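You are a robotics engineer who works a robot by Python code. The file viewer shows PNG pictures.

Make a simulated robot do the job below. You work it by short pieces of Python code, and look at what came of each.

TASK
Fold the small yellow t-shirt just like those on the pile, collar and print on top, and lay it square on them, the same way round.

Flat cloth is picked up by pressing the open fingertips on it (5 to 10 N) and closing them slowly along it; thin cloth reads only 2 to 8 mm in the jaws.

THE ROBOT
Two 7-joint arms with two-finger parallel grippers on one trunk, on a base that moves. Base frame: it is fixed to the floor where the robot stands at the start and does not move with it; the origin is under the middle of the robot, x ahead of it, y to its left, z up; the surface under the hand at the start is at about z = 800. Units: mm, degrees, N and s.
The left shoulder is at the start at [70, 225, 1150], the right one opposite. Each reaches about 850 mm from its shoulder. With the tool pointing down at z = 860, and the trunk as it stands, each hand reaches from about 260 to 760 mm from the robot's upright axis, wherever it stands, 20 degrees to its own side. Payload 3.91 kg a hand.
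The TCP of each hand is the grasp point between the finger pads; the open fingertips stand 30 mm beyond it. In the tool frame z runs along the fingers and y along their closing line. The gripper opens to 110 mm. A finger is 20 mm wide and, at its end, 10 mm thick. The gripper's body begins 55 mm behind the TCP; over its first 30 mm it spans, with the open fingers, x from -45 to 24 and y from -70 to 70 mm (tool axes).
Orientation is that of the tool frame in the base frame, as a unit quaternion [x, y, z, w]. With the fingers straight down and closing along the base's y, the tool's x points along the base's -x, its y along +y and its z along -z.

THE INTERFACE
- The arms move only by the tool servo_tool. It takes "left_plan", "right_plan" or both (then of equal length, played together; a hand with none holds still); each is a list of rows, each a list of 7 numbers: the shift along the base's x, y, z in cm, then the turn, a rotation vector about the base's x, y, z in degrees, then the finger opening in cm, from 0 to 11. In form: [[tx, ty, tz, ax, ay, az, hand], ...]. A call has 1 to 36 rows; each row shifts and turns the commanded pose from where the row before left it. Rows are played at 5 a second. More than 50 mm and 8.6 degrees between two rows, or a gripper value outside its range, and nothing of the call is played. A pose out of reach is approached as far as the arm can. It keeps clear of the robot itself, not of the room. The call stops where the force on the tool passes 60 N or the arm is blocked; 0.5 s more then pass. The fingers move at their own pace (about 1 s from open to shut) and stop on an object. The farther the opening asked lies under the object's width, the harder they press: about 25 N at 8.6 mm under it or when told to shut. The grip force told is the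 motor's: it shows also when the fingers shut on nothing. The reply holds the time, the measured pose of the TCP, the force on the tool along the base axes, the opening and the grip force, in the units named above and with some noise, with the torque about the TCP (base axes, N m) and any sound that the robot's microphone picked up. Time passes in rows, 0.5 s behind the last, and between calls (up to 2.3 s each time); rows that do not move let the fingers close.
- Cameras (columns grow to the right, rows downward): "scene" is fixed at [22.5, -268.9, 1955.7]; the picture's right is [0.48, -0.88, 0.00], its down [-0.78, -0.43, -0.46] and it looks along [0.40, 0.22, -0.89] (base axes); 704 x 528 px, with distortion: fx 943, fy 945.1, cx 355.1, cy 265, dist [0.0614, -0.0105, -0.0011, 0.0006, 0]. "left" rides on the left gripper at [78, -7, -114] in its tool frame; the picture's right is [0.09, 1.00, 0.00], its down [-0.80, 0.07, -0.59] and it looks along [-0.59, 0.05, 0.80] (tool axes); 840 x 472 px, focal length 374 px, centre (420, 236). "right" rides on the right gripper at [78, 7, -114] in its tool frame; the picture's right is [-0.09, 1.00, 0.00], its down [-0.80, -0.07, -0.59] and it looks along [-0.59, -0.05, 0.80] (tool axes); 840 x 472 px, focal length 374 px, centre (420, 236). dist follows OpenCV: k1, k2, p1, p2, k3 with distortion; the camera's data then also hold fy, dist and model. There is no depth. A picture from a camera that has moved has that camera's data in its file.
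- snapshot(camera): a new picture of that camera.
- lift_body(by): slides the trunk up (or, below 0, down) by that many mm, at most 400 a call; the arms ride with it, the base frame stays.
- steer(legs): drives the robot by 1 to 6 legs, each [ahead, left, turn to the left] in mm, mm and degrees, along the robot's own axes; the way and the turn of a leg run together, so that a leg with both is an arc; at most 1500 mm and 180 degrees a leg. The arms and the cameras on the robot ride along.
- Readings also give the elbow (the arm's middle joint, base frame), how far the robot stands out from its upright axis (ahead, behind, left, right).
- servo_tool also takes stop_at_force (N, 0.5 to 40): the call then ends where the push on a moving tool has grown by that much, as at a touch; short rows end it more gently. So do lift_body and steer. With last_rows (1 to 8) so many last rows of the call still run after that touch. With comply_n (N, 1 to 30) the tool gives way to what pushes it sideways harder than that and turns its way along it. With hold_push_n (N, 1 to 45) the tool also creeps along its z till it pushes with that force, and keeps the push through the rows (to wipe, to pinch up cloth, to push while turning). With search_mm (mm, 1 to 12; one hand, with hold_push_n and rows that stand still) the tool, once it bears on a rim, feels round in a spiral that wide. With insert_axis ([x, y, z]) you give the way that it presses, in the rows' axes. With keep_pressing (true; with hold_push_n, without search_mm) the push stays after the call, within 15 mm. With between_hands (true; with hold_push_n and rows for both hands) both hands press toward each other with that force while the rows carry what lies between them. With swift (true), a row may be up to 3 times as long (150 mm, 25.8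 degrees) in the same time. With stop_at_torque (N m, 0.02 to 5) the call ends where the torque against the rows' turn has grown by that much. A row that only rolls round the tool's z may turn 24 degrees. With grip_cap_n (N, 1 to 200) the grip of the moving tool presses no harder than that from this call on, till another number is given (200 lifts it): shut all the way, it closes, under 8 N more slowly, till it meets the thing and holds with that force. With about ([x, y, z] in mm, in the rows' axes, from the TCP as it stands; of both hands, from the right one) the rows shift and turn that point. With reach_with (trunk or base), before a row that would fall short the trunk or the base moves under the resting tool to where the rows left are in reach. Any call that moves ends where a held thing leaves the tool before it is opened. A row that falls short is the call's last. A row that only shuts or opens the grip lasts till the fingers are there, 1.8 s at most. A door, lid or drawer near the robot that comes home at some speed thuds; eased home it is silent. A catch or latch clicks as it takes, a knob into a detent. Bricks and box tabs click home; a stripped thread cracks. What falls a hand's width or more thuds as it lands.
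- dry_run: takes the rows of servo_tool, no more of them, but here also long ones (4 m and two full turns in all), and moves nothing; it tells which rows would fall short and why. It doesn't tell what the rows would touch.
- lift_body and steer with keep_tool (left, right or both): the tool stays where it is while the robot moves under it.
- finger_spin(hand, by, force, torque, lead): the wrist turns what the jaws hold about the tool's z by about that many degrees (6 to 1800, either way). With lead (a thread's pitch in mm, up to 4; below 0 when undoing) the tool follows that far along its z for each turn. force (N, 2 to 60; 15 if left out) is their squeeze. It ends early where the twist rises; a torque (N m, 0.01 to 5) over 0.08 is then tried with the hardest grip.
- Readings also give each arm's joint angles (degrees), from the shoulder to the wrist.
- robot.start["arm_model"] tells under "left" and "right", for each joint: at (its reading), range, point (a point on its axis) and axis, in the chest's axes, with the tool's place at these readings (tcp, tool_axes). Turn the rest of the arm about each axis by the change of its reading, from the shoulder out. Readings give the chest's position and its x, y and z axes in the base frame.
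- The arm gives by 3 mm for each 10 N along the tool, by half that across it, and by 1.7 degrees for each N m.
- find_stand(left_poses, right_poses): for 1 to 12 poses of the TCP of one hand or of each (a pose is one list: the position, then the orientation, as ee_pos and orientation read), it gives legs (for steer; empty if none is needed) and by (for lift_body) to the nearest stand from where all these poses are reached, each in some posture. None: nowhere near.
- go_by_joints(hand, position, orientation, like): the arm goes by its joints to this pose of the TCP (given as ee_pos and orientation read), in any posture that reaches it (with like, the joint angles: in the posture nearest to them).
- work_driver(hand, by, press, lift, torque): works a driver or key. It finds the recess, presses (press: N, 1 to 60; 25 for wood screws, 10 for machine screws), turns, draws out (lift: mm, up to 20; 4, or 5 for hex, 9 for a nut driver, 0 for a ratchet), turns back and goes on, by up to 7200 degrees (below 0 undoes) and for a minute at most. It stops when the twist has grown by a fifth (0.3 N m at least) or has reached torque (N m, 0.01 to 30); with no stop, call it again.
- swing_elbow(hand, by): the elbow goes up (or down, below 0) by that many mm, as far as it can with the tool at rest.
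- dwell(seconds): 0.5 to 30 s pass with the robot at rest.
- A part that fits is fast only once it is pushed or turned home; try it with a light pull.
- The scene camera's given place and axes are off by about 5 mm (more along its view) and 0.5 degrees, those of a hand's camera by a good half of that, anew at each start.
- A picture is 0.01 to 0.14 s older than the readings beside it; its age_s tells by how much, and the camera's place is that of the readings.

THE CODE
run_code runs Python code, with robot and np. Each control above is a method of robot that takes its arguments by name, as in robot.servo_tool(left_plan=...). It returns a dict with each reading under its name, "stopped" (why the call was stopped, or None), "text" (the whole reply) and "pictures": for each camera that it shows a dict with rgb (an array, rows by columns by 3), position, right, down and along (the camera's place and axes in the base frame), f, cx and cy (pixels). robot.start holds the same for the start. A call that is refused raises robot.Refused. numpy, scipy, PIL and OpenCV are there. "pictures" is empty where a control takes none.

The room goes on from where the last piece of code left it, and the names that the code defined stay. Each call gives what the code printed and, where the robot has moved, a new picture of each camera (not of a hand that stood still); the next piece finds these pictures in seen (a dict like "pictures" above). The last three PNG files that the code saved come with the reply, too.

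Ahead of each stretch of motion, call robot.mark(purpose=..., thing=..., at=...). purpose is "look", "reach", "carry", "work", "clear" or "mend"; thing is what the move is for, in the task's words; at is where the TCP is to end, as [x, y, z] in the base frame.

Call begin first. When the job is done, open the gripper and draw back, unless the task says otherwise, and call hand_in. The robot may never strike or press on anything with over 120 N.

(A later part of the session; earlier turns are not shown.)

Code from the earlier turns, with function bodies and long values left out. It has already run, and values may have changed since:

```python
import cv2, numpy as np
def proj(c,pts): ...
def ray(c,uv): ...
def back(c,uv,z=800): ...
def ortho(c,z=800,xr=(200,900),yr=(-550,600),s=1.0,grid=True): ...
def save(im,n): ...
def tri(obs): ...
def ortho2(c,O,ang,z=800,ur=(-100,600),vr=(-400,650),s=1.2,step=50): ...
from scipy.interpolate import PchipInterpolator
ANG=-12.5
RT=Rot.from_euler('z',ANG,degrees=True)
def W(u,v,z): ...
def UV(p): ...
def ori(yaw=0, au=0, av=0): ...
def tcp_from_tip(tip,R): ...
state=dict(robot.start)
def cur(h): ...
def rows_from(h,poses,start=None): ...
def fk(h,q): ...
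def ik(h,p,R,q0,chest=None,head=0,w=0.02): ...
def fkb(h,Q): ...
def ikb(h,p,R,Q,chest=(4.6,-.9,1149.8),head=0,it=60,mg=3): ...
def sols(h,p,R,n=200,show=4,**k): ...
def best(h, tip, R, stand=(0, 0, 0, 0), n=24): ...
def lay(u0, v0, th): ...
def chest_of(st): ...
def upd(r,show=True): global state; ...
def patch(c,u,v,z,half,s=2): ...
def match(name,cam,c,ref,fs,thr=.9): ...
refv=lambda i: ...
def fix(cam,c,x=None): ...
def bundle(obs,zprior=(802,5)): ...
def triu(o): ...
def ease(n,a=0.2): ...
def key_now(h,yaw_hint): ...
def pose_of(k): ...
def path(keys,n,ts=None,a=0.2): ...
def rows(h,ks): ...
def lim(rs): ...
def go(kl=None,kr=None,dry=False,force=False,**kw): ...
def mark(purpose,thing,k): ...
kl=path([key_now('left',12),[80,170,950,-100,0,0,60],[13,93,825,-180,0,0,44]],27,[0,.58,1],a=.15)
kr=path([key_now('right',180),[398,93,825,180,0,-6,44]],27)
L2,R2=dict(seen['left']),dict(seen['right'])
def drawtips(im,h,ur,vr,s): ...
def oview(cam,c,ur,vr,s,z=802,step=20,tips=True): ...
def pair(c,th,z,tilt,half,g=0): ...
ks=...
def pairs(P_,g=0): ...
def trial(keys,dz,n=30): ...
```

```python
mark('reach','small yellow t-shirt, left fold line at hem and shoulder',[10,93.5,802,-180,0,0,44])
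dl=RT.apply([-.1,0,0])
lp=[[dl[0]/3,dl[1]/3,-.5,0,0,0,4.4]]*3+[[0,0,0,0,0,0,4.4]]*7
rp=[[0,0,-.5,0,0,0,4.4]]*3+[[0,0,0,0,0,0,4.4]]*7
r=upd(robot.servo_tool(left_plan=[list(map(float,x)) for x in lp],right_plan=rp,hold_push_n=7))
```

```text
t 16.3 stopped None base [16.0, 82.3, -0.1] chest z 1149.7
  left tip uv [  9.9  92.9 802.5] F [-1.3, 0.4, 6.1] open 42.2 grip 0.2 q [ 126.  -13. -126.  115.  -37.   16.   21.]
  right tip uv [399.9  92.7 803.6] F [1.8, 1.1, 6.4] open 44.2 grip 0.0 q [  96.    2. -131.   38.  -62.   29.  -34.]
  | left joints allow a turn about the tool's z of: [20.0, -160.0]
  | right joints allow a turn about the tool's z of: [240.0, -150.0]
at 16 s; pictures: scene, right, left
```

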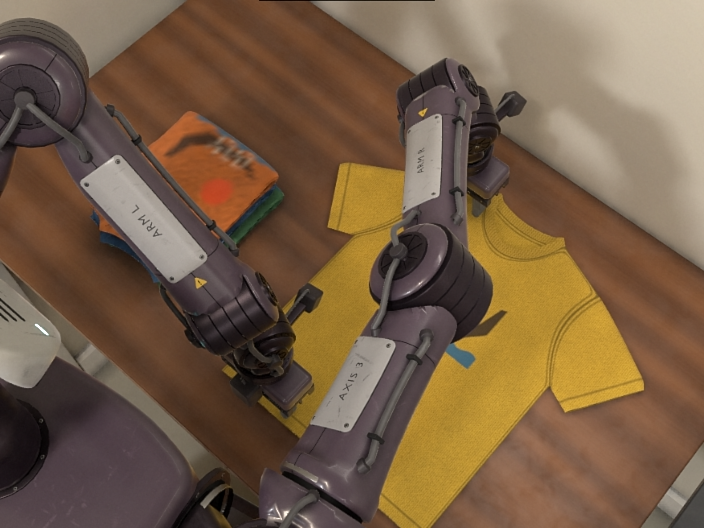

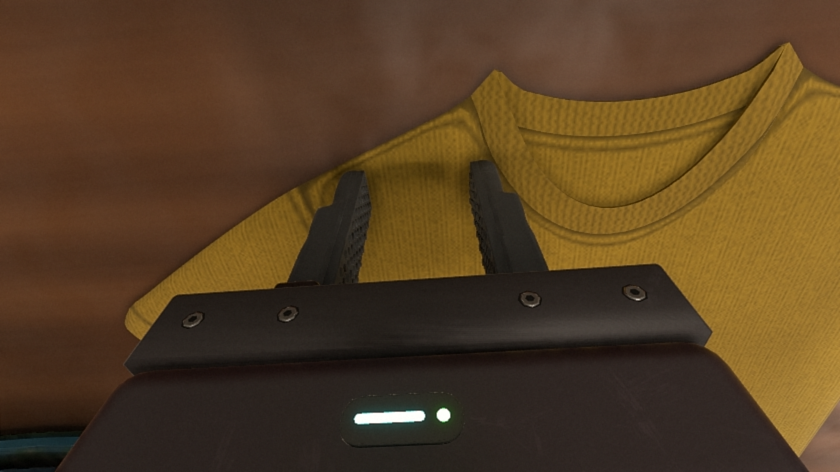

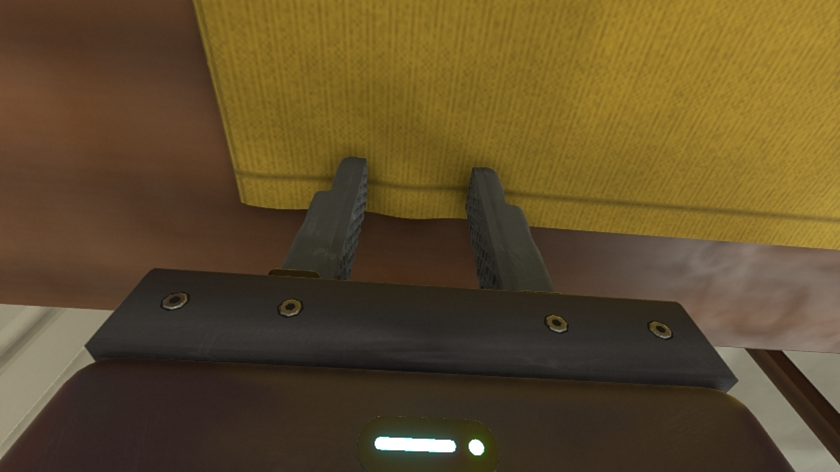

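```python
mark('work','small yellow t-shirt, pinch the left fold line',[10,93,802,-180,0,0,0])
def closing(g0,n=9,tail=3): return [[0,0,0,0,0,0,float(g)] for g in np.linspace(g0,0,n+1)[1:]]+[[0,0,0,0,0,0,0]]*tail
r=upd(robot.servo_tool(left_plan=closing(4.2),right_plan=closing(4.4),hold_push_n=7))
```

```text
t 24.3 stopped None base [16.0, 82.3, -0.1] chest z 1149.8
  left tip uv [ 10.4  93.4 802.4] F [-0.9, 0.7, 7.2] open 6.6 grip 3.8 q [ 126.  -13. -126.  115.  -37.   16.   21.]
  right tip uv [399.6  92.5 803.6] F [-0.1, 0.7, 7.0] open 4.3 grip 17.9 q [  96.    2. -131.   38.  -62.   29.  -35.]
  | left joints allow a turn about the tool's z of: [20.0, -160.0]
  | right joints allow a turn about the tool's z of: [240.0, -150.0]
at 24 s; pictures: scene, right, left
```

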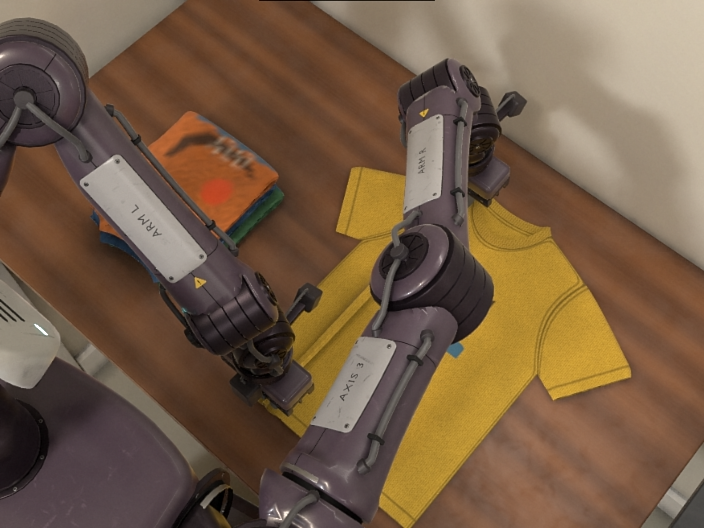

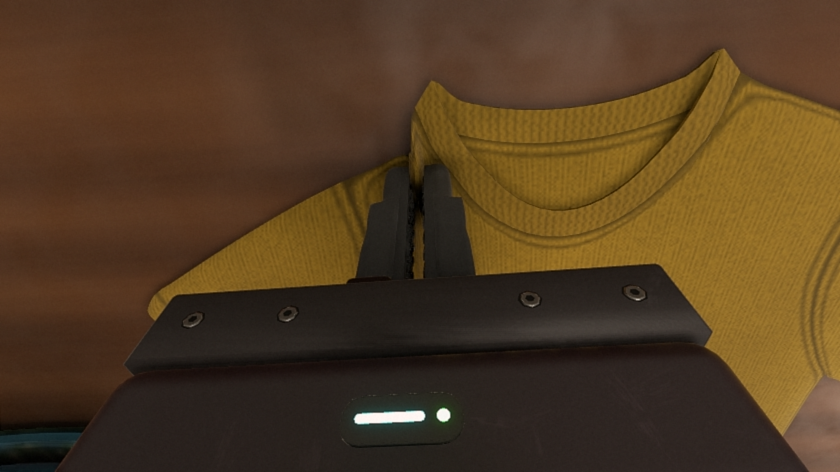

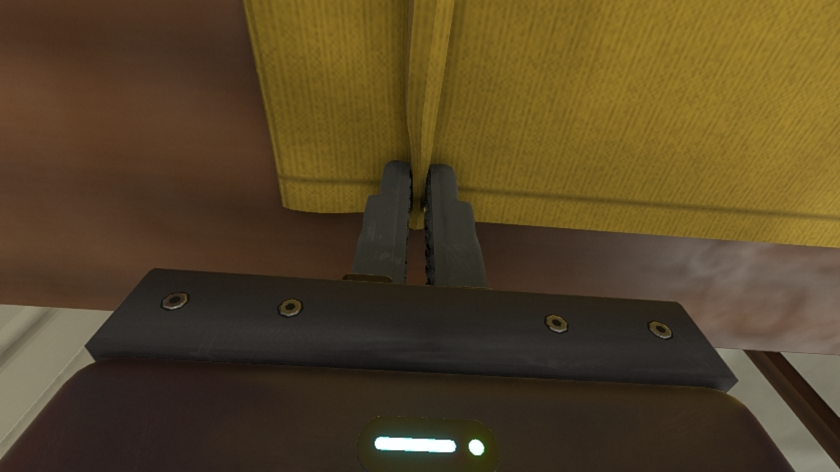

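```python
mark('work','small yellow t-shirt, lift by the left fold line',[10,93,860,-180,0,0,0])
k0=key_now('left',-180);k1=key_now('right',180);k0[6]=k1[6]=0
kl=path([k0,k0,[9,93,860,-180,0,0,0]],8,[0,.15,1]);kr=path([k1,k1,[400,93,860,180,0,-4,0]],8,[0,.15,1])
r=go(kl,kr)
```

```text
max step {'left_plan': (np.float64(15.4), np.float64(0.1)), 'right_plan': (np.float64(15.1), np.float64(0.7))}
t 27.1 stopped None base [16.0, 82.3, -0.1] chest z 1149.6
  left tip uv [  8.8  92.9 858.1] F [-2.0, 0.4, -0.7] open 3.3 grip 25.0 q [ 130.   -6. -117.  118.  -45.   21.   21.]
  right tip uv [399.2  92.7 856.1] F [0.5, 1.6, -0.8] open 4.3 grip 17.9 q [  99.   -2. -131.   30.  -71.   37.  -41.]
  | left joints allow a turn about the tool's z of: [80.0, -160.0]
  | right joints allow a turn about the tool's z of: [220.0, -150.0]
at 27 s; pictures: scene, right, left
```

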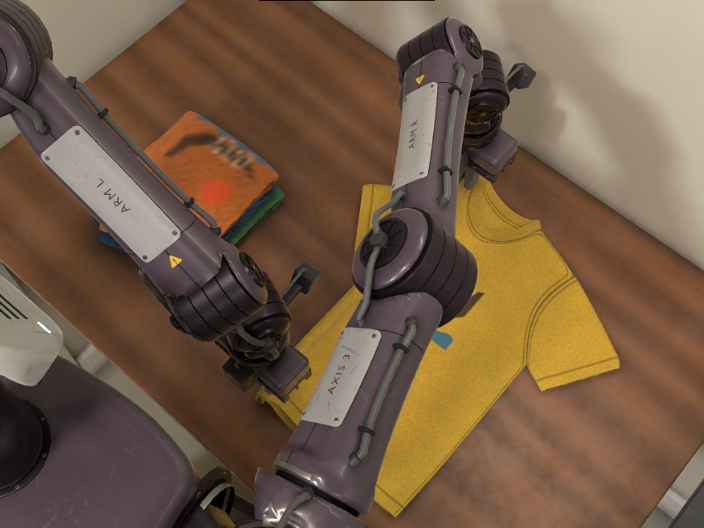

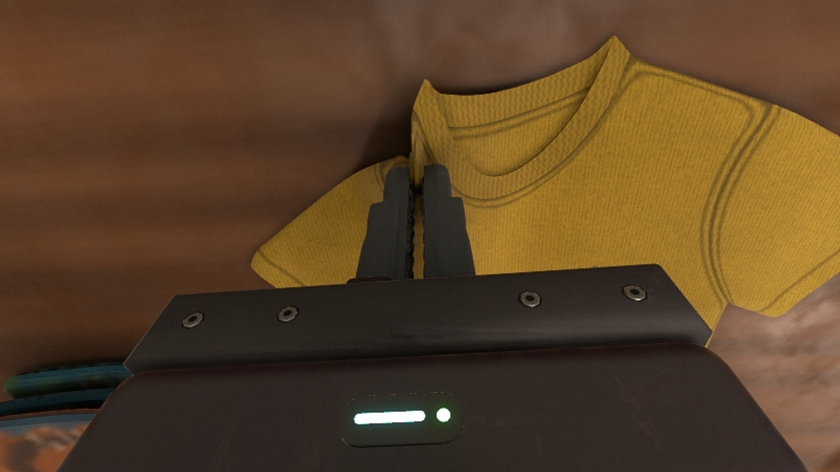

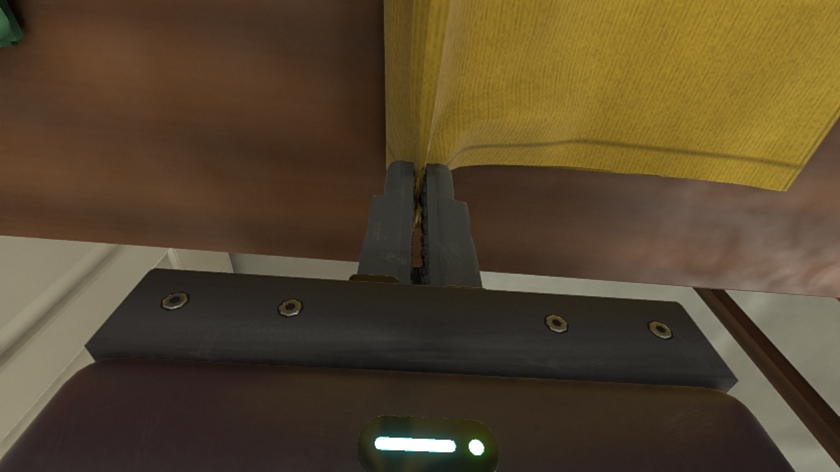

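```python
def avg(cam,n=6):
    ims=[robot.snapshot(camera=cam)['pictures'][cam] for i in range(n)]
    c=dict(ims[-1]);c['rgb']=np.mean([i['rgb'].astype(float) for i in ims],0).round().astype(np.uint8);return c
def zoom(c,x0,x1,y0,y1,f): return cv2.resize(c['rgb'][y0:y1,x0:x1],None,fx=f,fy=f,interpolation=cv2.INTER_CUBIC)
c=avg('scene');save(zoom(c,220,420,330,528,6),'a.png')
save(zoom(seen['left'],340,840,0,260,2.6),'b.png')
```

```text
at 27 s; pictures: a.png, b.png
```

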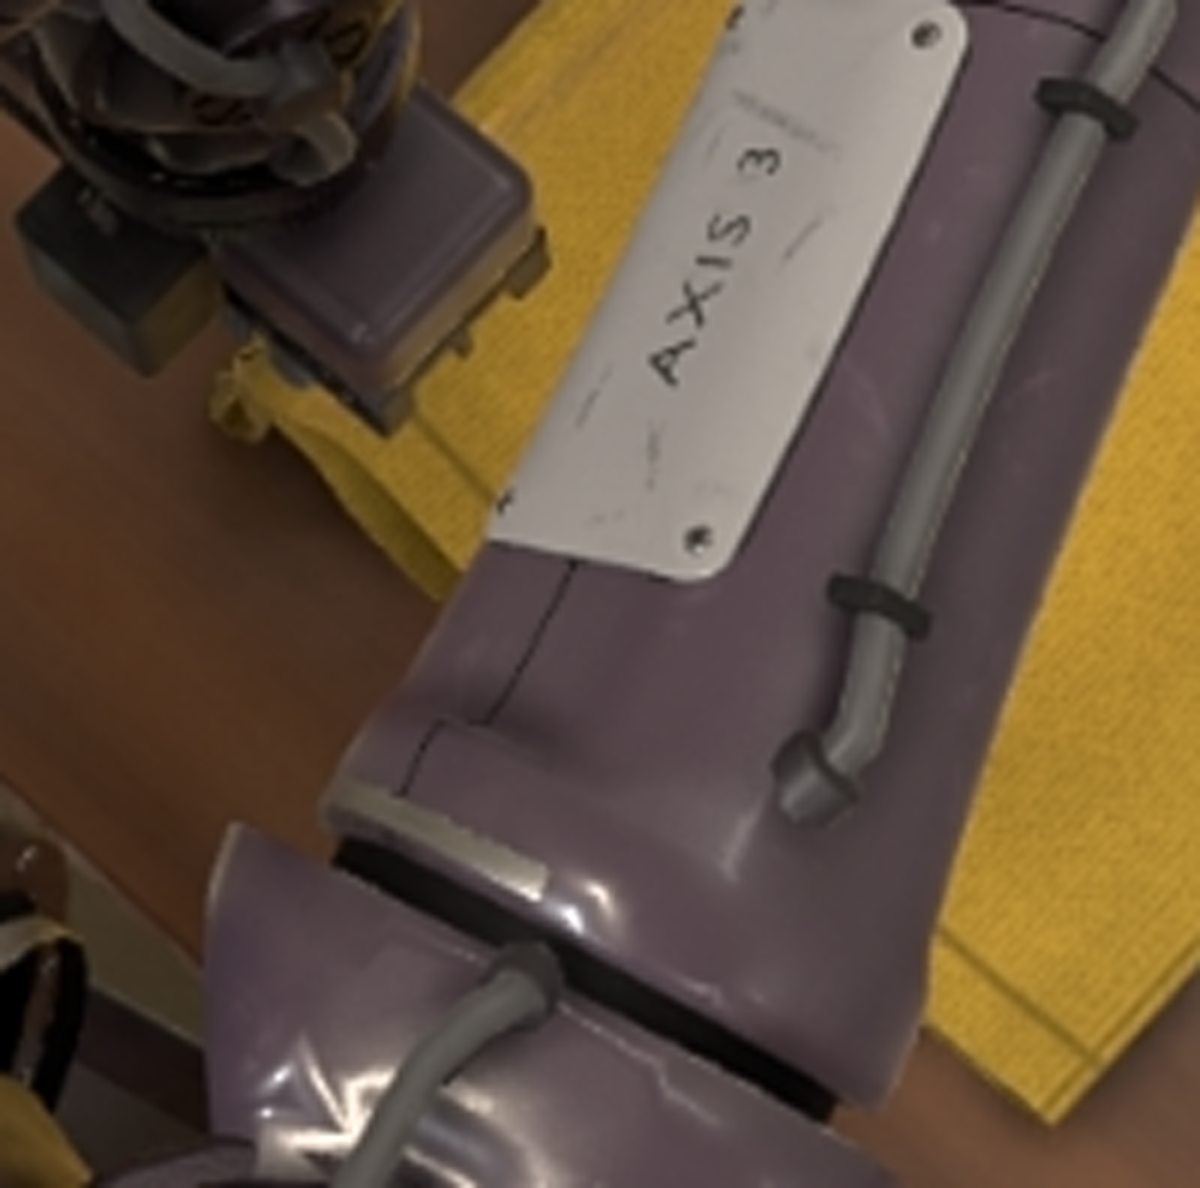

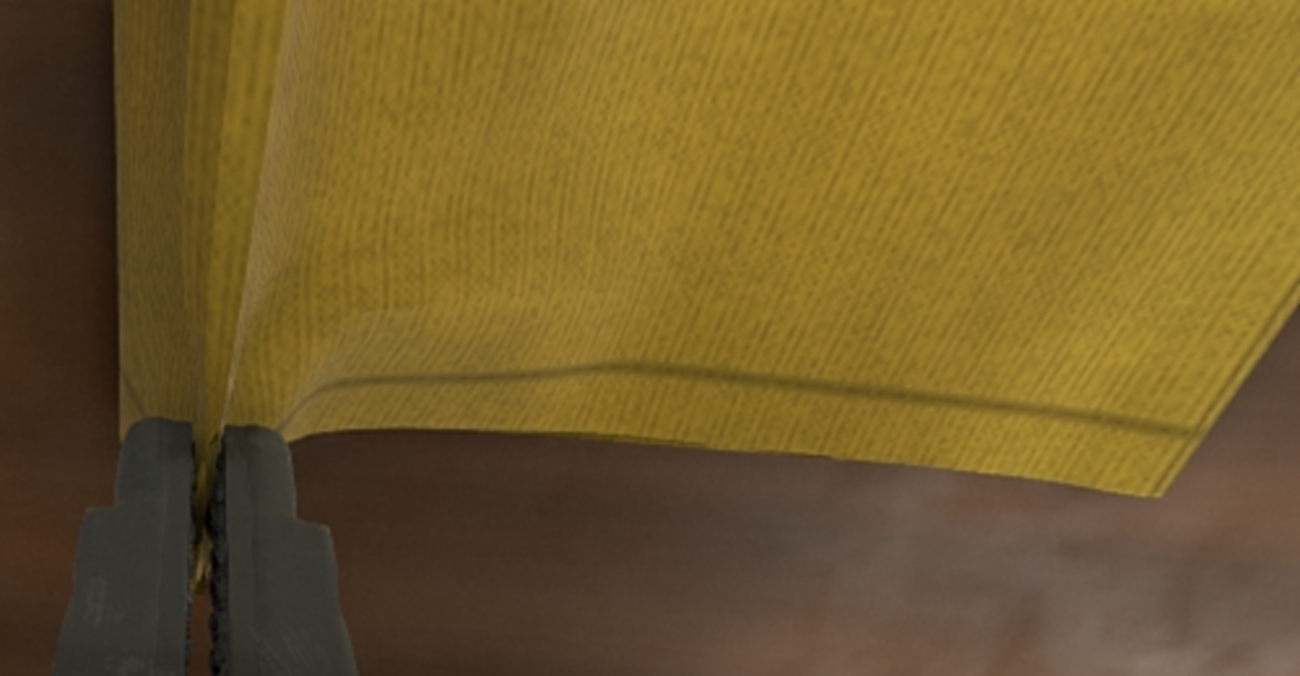

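```python
mark('work','small yellow t-shirt, lift by the left fold line',[9,93,1010,-180,0,0,0])
r=upd(robot.lift_body(by=150))
```

```text
t 29.8 stopped None base [16.0, 82.3, -0.1] chest z 1300.1
  left tip uv [  10.1   93.2 1007.9] F [-1.7, 0.3, -0.6] open 3.3 grip 24.8 q [ 130.   -6. -118.  118.  -45.   21.   21.]
  right tip uv [ 400.    92.7 1004.9] F [-1.1, 1.2, -0.7] open 4.3 grip 17.8 q [  99.   -1. -132.   31.  -70.   37.  -40.]
at 30 s; pictures: scene, right, left
```

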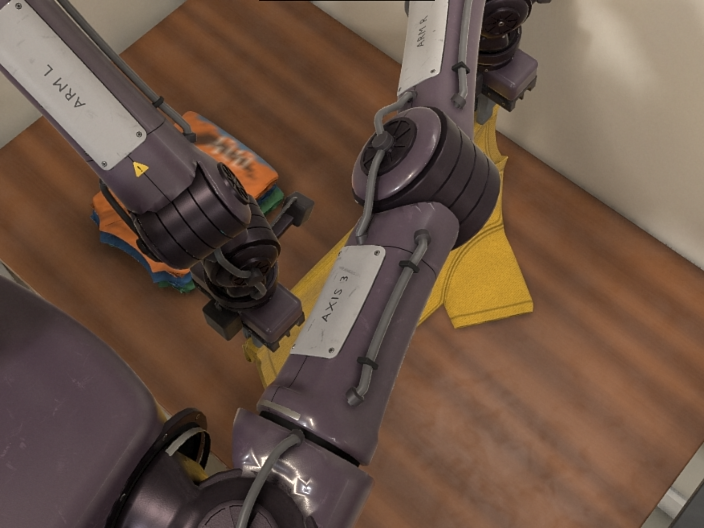

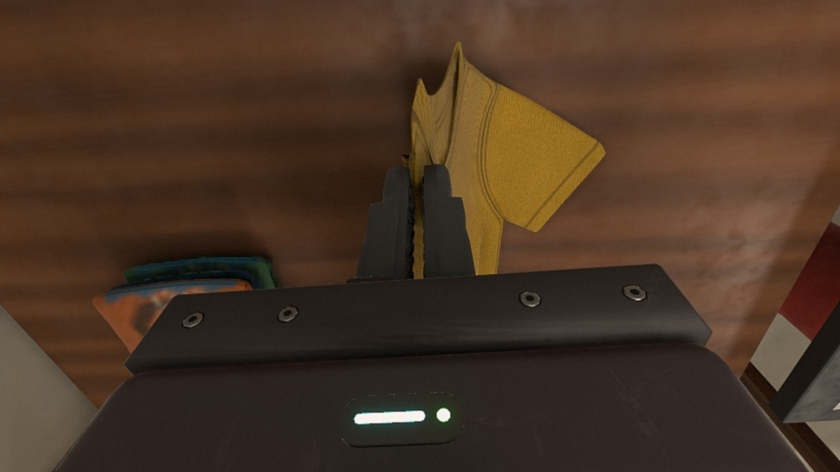

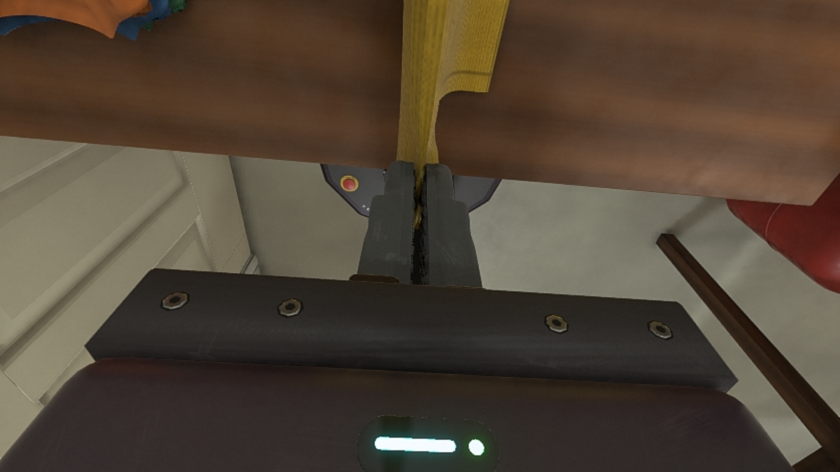

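```python
keys=[(205,93,0,1007,0,195),(245,82,22,1105,6,195),(365,50,63,1162,27,195),(450,33,85,1168,42,195)]
Pp=path(keys,26,[0,.28,.68,1],a=.3)
kl,kr=pairs(Pp)
kr[:,5]+=-4*np.clip(1-np.arange(1,27)/8,0,1)
mark('work','small yellow t-shirt, turn it over',kr[-1])
r=go(kl,kr)
```

```text
max step {'left_plan': (np.float64(30.6), np.float64(6.3)), 'right_plan': (np.float64(22.6), np.float64(6.3))}
t 36.2 stopped None base [16.0, 82.3, -0.1] chest z 1300.6
  left tip uv [ 431.2  226.7 1168. ] F [-1.0, -1.2, -0.4] open 3.6 grip 24.9 q [ 121.   -1. -128.   63.  -46.    7. -115.]
  right tip uv [ 466.  -161.4 1169.3] F [2.7, -1.0, -0.3] open 4.3 grip 17.6 q [ 117.   60. -111.   84.  -58.   -8.   30.]
  | left joints allow a turn about the tool's z of: [70.0, -360.0]
  | right joints allow a turn about the tool's z of: [150.0, -210.0]
at 36 s; pictures: scene, right, left
```

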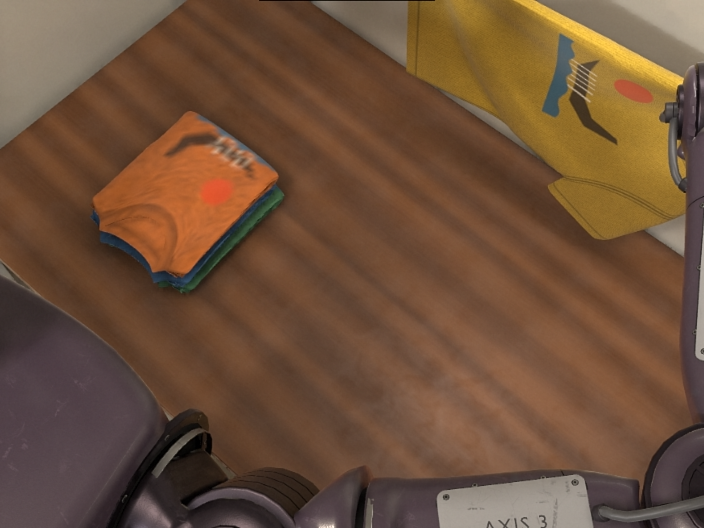

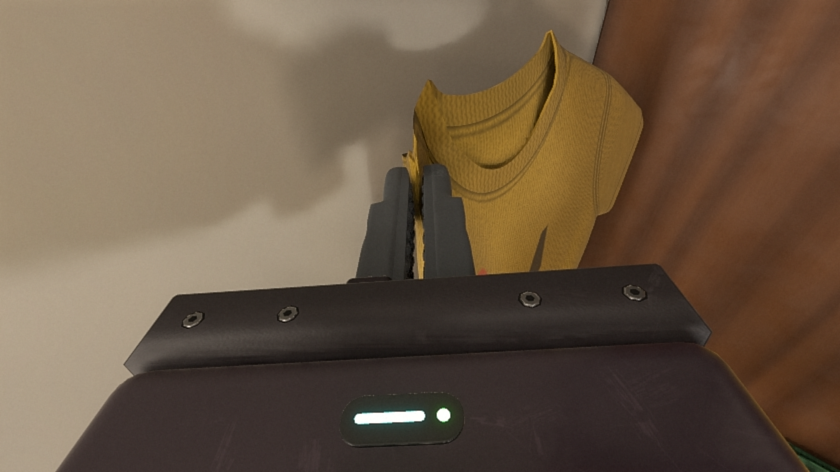

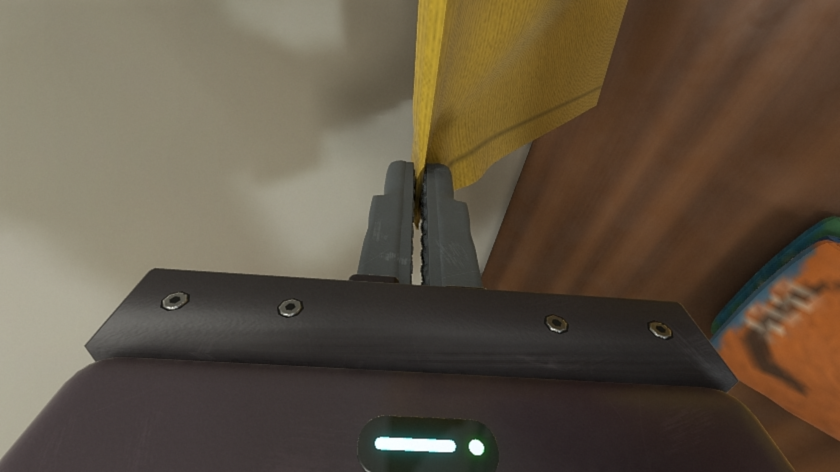

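```python
keys=[(450,33,85,1168,42,195),(262,16.5,85,990,42,195),(62,-1,85,816,40,195)]
Pp=path(keys,22,[0,.5,1],a=.15)
kl,kr=pairs(Pp)
mark('work','small yellow t-shirt, lay it face down with the first side folded',kr[-1])
r=go(kl,kr)
```

```text
max step {'left_plan': (np.float64(27.4), np.float64(0.4)), 'right_plan': (np.float64(27.4), np.float64(0.4))}
t 41.9 stopped None base [16.0, 82.3, -0.1] chest z 1300.4
  left tip uv [ 44.9 193.8 816. ] F [0.4, 0.4, 0.9] open 3.6 grip 25.3 q [  79.    3. -136.  112.  -58.  -67.  -77.]
  right tip uv [  79.3 -194.7  815.9] F [1.6, 0.2, -0.9] open 4.3 grip 17.4 q [  39.   86. -122.  123.   42.  -36.  -16.]
  | left joints allow a turn about the tool's z of: [110.0, -360.0]
  | right joints allow a turn about the tool's z of: [180.0, -150.0]
at 42 s; pictures: scene, right, left
```

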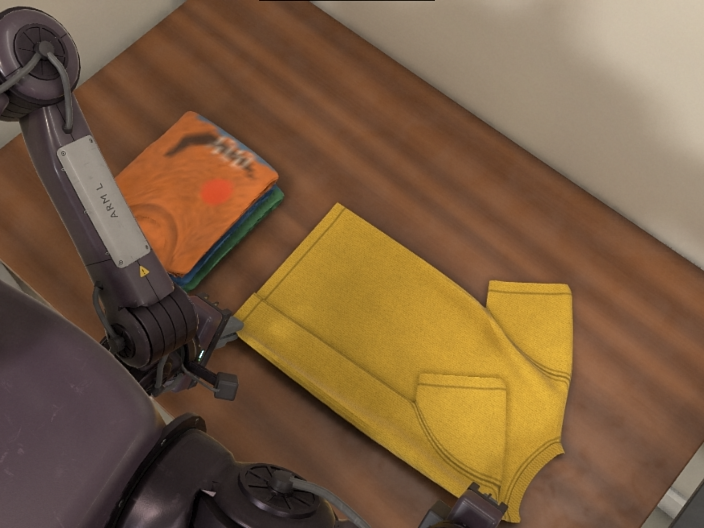

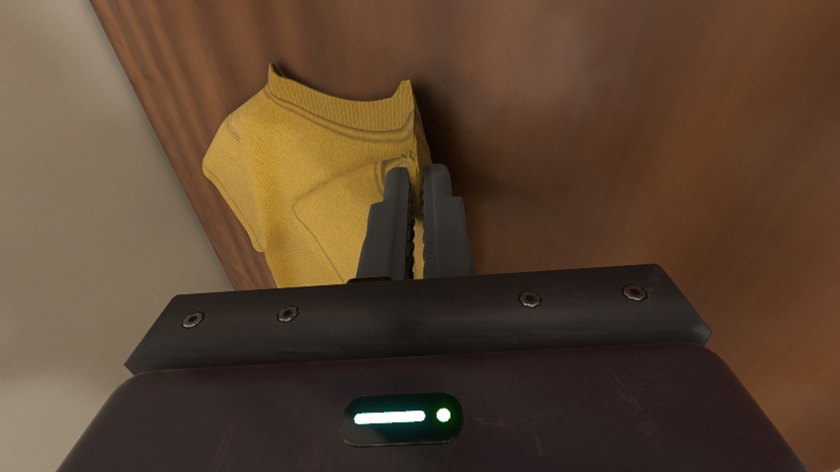

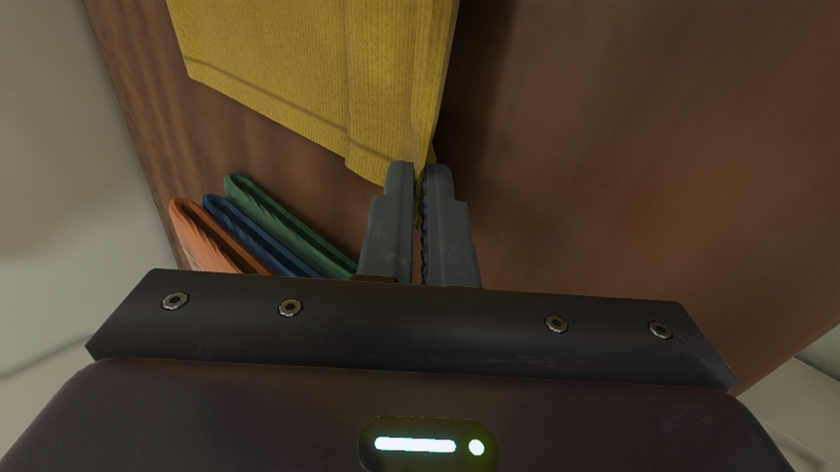

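```python
c=avg('scene');S3=c
save(oview('scene',c,(-20,440),(-300,280),2.2,z=805),'a.png')
save(zoom(c,440,600,260,460,5),'b.png')
```

```text
at 42 s; pictures: a.png, b.png
```

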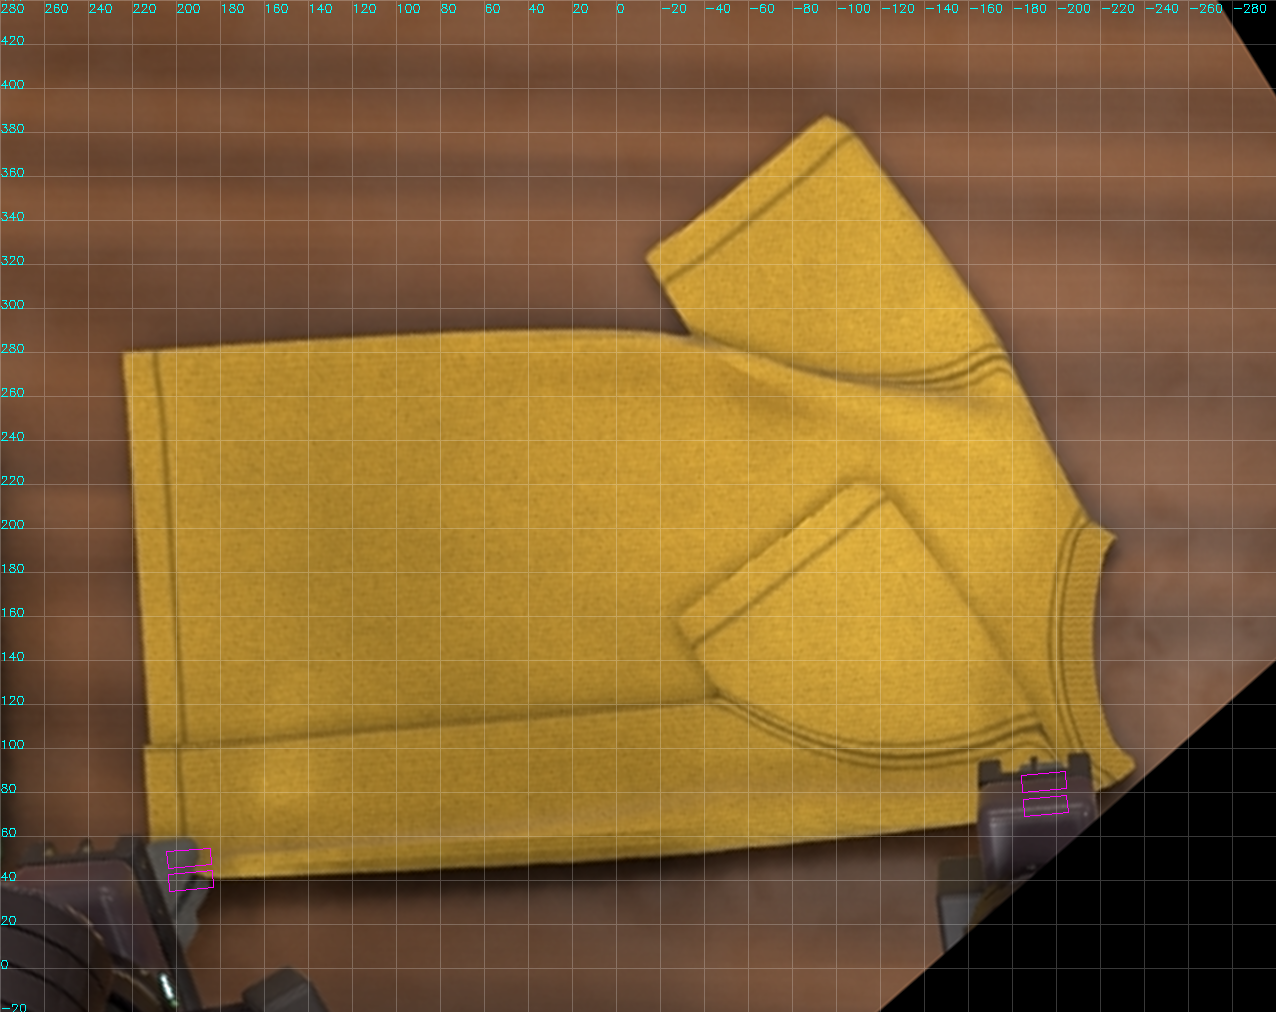

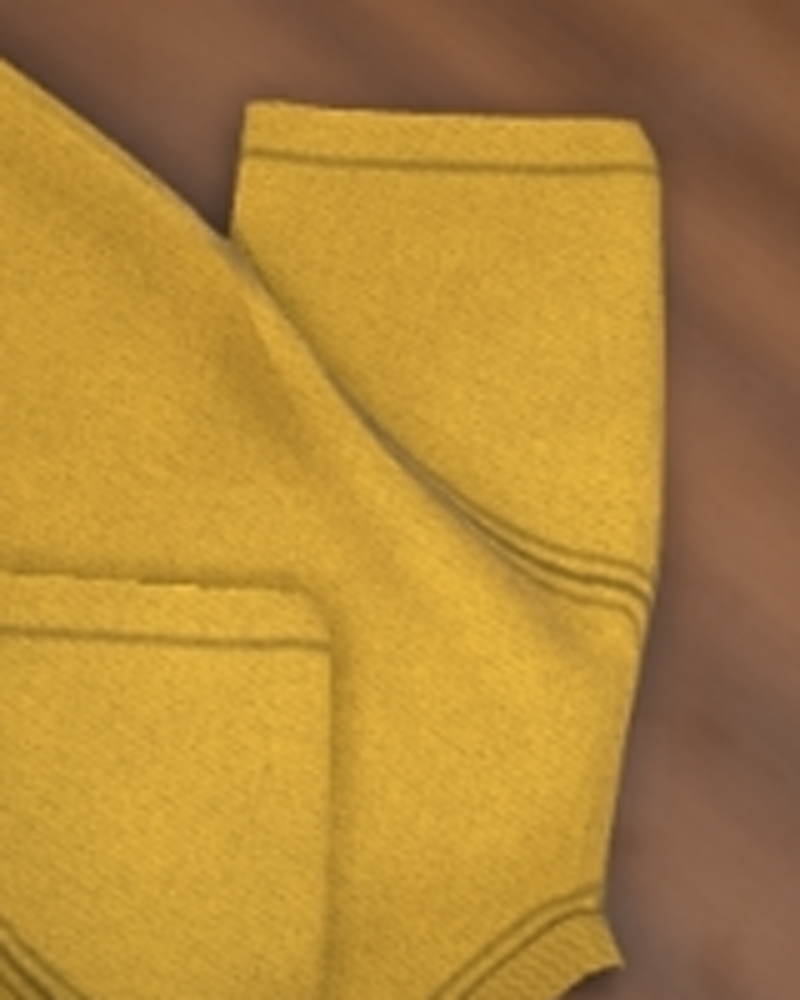

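```python
TH=85.
nn=np.array([np.sin(np.radians(TH)),np.cos(np.radians(TH))]);dd=np.array([np.cos(np.radians(TH)),-np.sin(np.radians(TH))])
def K(uv,z,yaw,tilt,g,d=None):
    d=dd if d is None else d
    return [uv[0],uv[1],z,yaw,tilt*d[0],tilt*d[1],g]
a=np.array([44.9,193.8]);b=np.array([79.3,-194.7])
def rel(p,yaw): return [K(p-1*nn,815,yaw,40,10),K(p-2*nn,815,yaw,40,16),K(p-3*nn,815,yaw,40,16),K(p-5*nn,815,yaw,40,16),K(p-12*nn,817,yaw,40,16),K(p-21*nn,821,yaw,39,16),K(p-29*nn,830,yaw,37,16)]
kl=rel(a,-265);kr=rel(b,95)
kl+=list(path([kl[-1],K(a-25*nn,885,-265,28,22),K([150,200],965,-265,12,36),K([266,206],990,-265,0,36)],14,[0,.25,.62,1],a=.15))
kr+=list(path([kr[-1],K(b-25*nn,885,95,28,22),K([220,-150],965,95,12,36),K([368,-99],990,95,0,36)],14,[0,.25,.62,1],a=.15))
mark('clear','small yellow t-shirt, first fold',kr[-1])
r=go(kl,kr)
```

```text
max step {'left_plan': (np.float64(42.9), np.float64(3.7)), 'right_plan': (np.float64(53.7), np.float64(3.7))}
Traceback (most recent call last):
  File "code26", line 13, in <module>
    r=go(kl,kr)
  File "code14", line 26, in go
    return upd(robot.servo_tool(**pl,**kw))
               ~~~~~~~~~~~~~~~~^^^^^^^^^^^
Refused: row 14 steps farther than a row can; nothing moved
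at 42 s; pictures: scene
```

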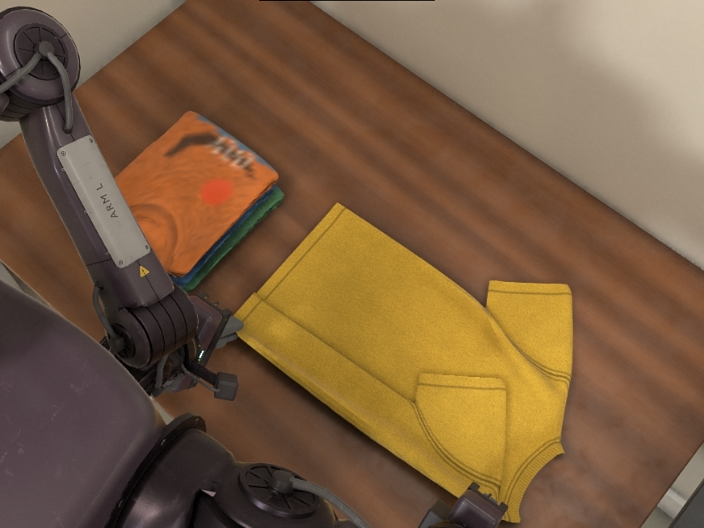

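```python
kl=rel(a,-265);kr=rel(b,95)
kl+=list(path([kl[-1],K(a-25*nn,885,-265,28,22),K([150,200],960,-265,12,36),K([266,206],980,-265,0,36)],17,[0,.22,.62,1],a=.15))
kr+=list(path([kr[-1],K(b-25*nn,885,95,28,22),K([220,-150],960,95,12,36),K([368,-99],980,95,0,36)],17,[0,.22,.62,1],a=.15))
mark('clear','small yellow t-shirt, first fold',kr[-1])
r=go(kl,kr)
```

```text
max step {'left_plan': (np.float64(31.7), np.float64(2.8)), 'right_plan': (np.float64(40.2), np.float64(2.8))}
t 48.0 stopped None base [16.0, 82.3, -0.1] chest z 1298.5
  left tip uv [265.8 206.1 979.7] F [-1.5, 0.1, -0.2] open 36.6 grip 0.0 q [ 100.   -2. -116.   58.  -72.   22. -127.]
  right tip uv [367.8 -98.9 980.4] F [0.6, 0.0, 1.3] open 36.3 grip 0.0 q [  99.   35. -115.   59.  -77.   16.   32.]
  | left joints allow a turn about the tool's z of: [70.0, -300.0]
  | right joints allow a turn about the tool's z of: [140.0, -220.0]
at 48 s; pictures: scene, right, left
```

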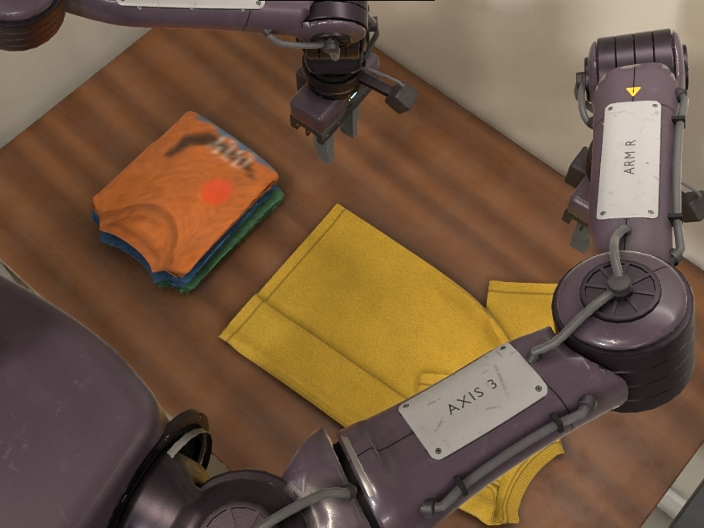

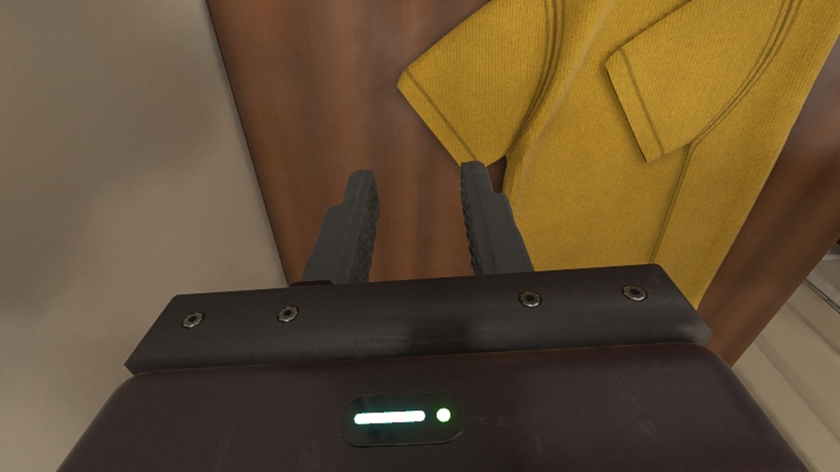

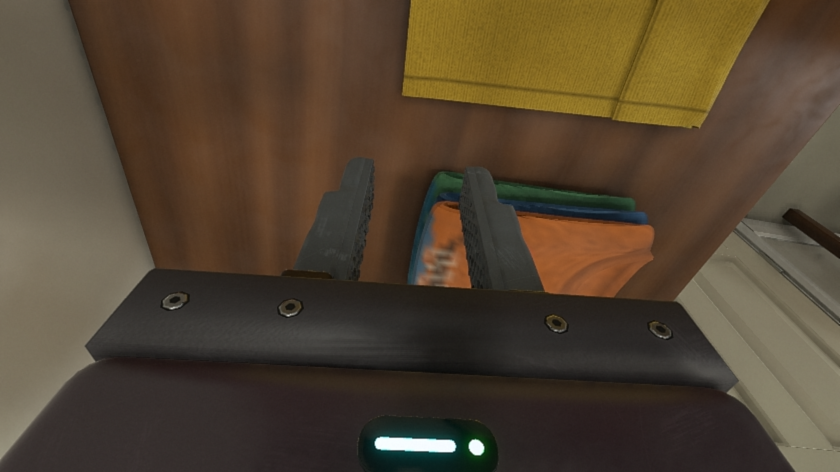

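```python
S4=avg('scene');L4=avg('left',3);R4=avg('right',3)
save(oview('scene',S4,(-20,440),(-300,280),2.2,z=805),'a.png')
save(oview('right',R4,(-20,440),(-300,280),2.2,z=805),'b.png')
save(oview('left',L4,(-20,340),(100,340),3,z=805),'c.png')
```

```text
at 48 s; pictures: a.png, b.png, c.png
```

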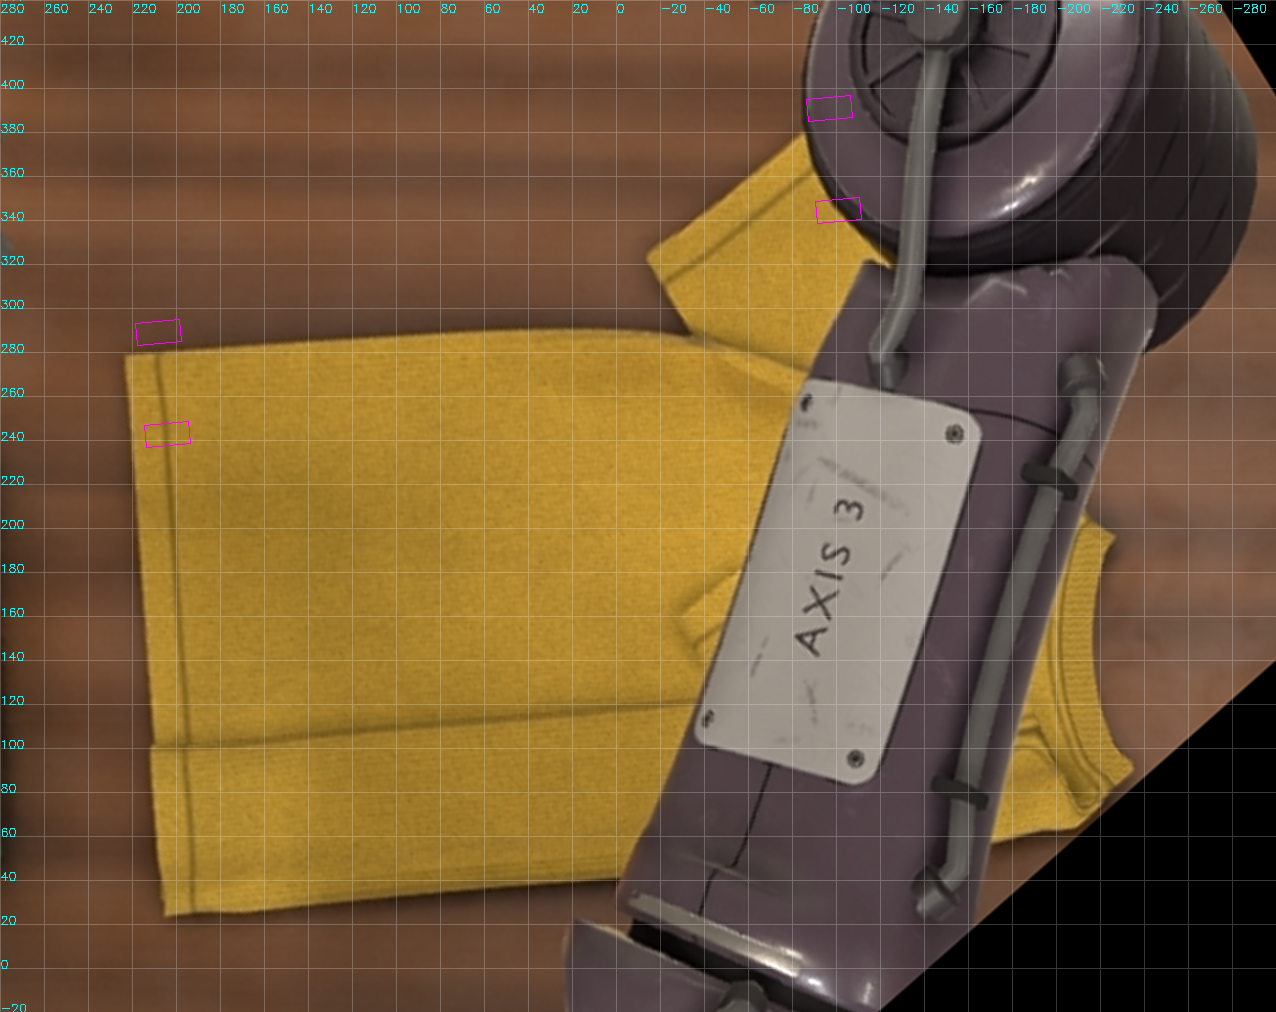

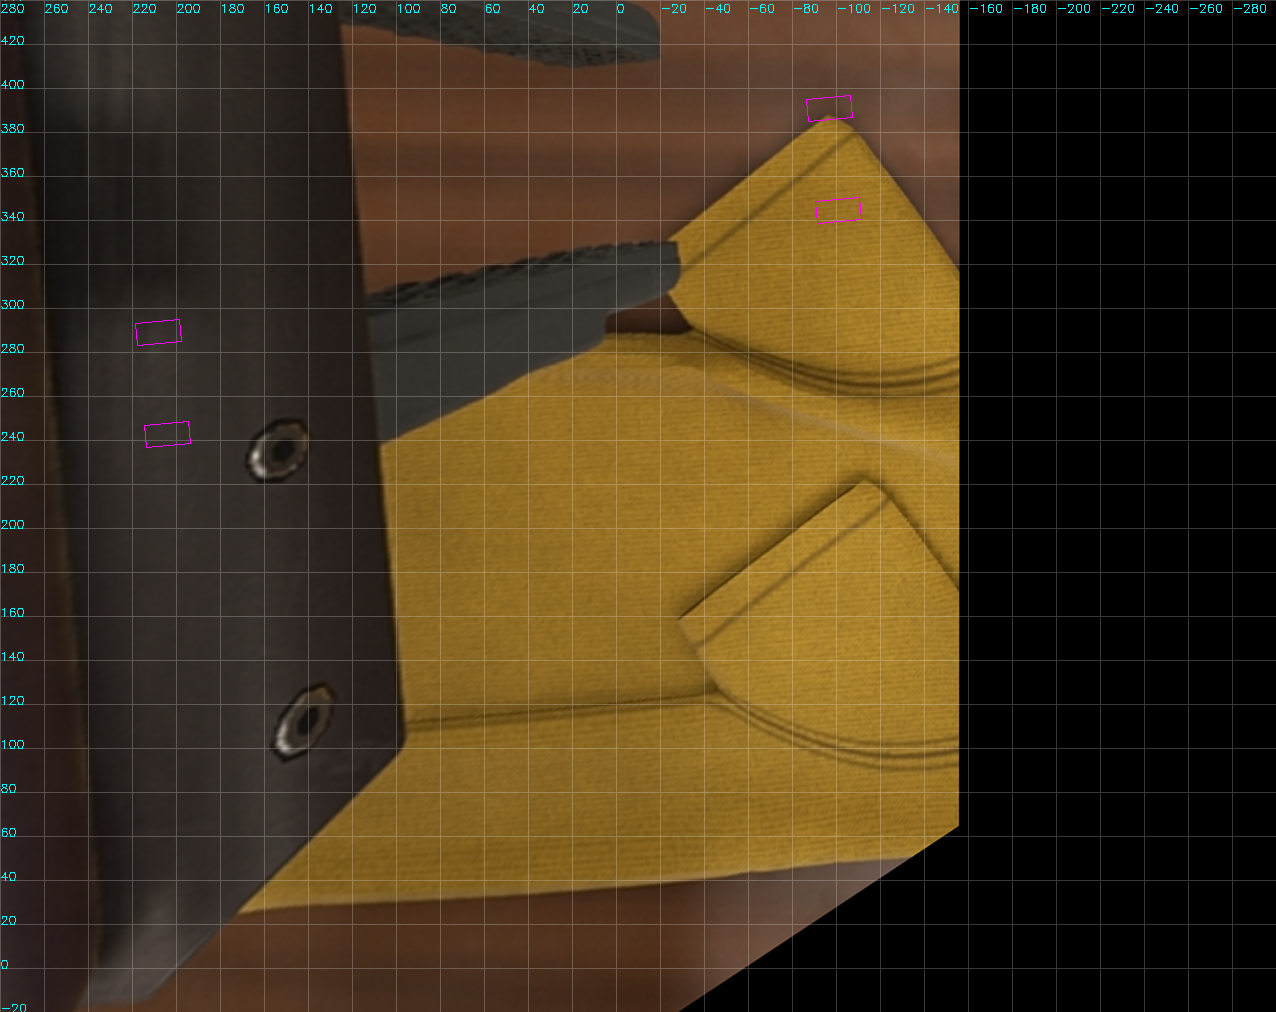

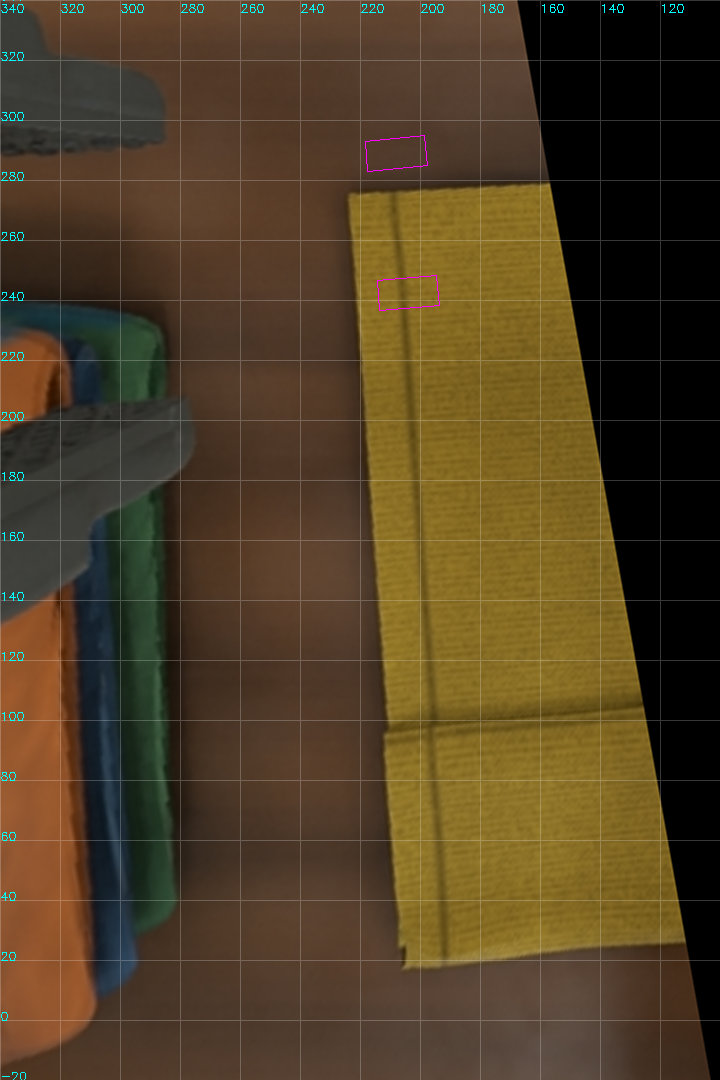

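```python
TH=84.4
nn=np.array([np.sin(np.radians(TH)),np.cos(np.radians(TH))]);dd=np.array([np.cos(np.radians(TH)),-np.sin(np.radians(TH))])
P0=np.array([22.,205.])
def ST(s,t): return P0+s*dd+t*nn
def toST(p): p=np.array(p[:2],float)-P0;return np.array([p@dd,p@nn]).round(1)
YL,YR=-180-TH,180-TH
gl=np.array([267.5,205.5]);gr=np.array([374.5,-98])
print(toST(gl),toST(gr))
kl=list(path([key_now('left',YL),K(gl,812,YL,0,32)],8));kr=list(path([key_now('right',YR),K(gr,812,YR,0,35)],8))
kl2=kl+[K(gl,798,YL,0,0),K(ST(22,175),860,YL,20,0),K(ST(22,110),815,YL,45,0),K(ST(22,70),830,YL,45,0)]
kr2=kr+[K(gr,798,YR,0,0),K(ST(335,175),910,YR,20,0),K(ST(335,25),825,YR,45,0),K(ST(335,-10),835,YR,45,0)]
go(kl2,kr2,dry=True)
```

```text
[ 23.5 244.4] [336.  321.3]
max step {'left_plan': (np.float64(99.8), np.float64(25.0)), 'right_plan': (np.float64(191.4), np.float64(25.0))}
DRY: every row is in reach
at 48 s; pictures: scene
```

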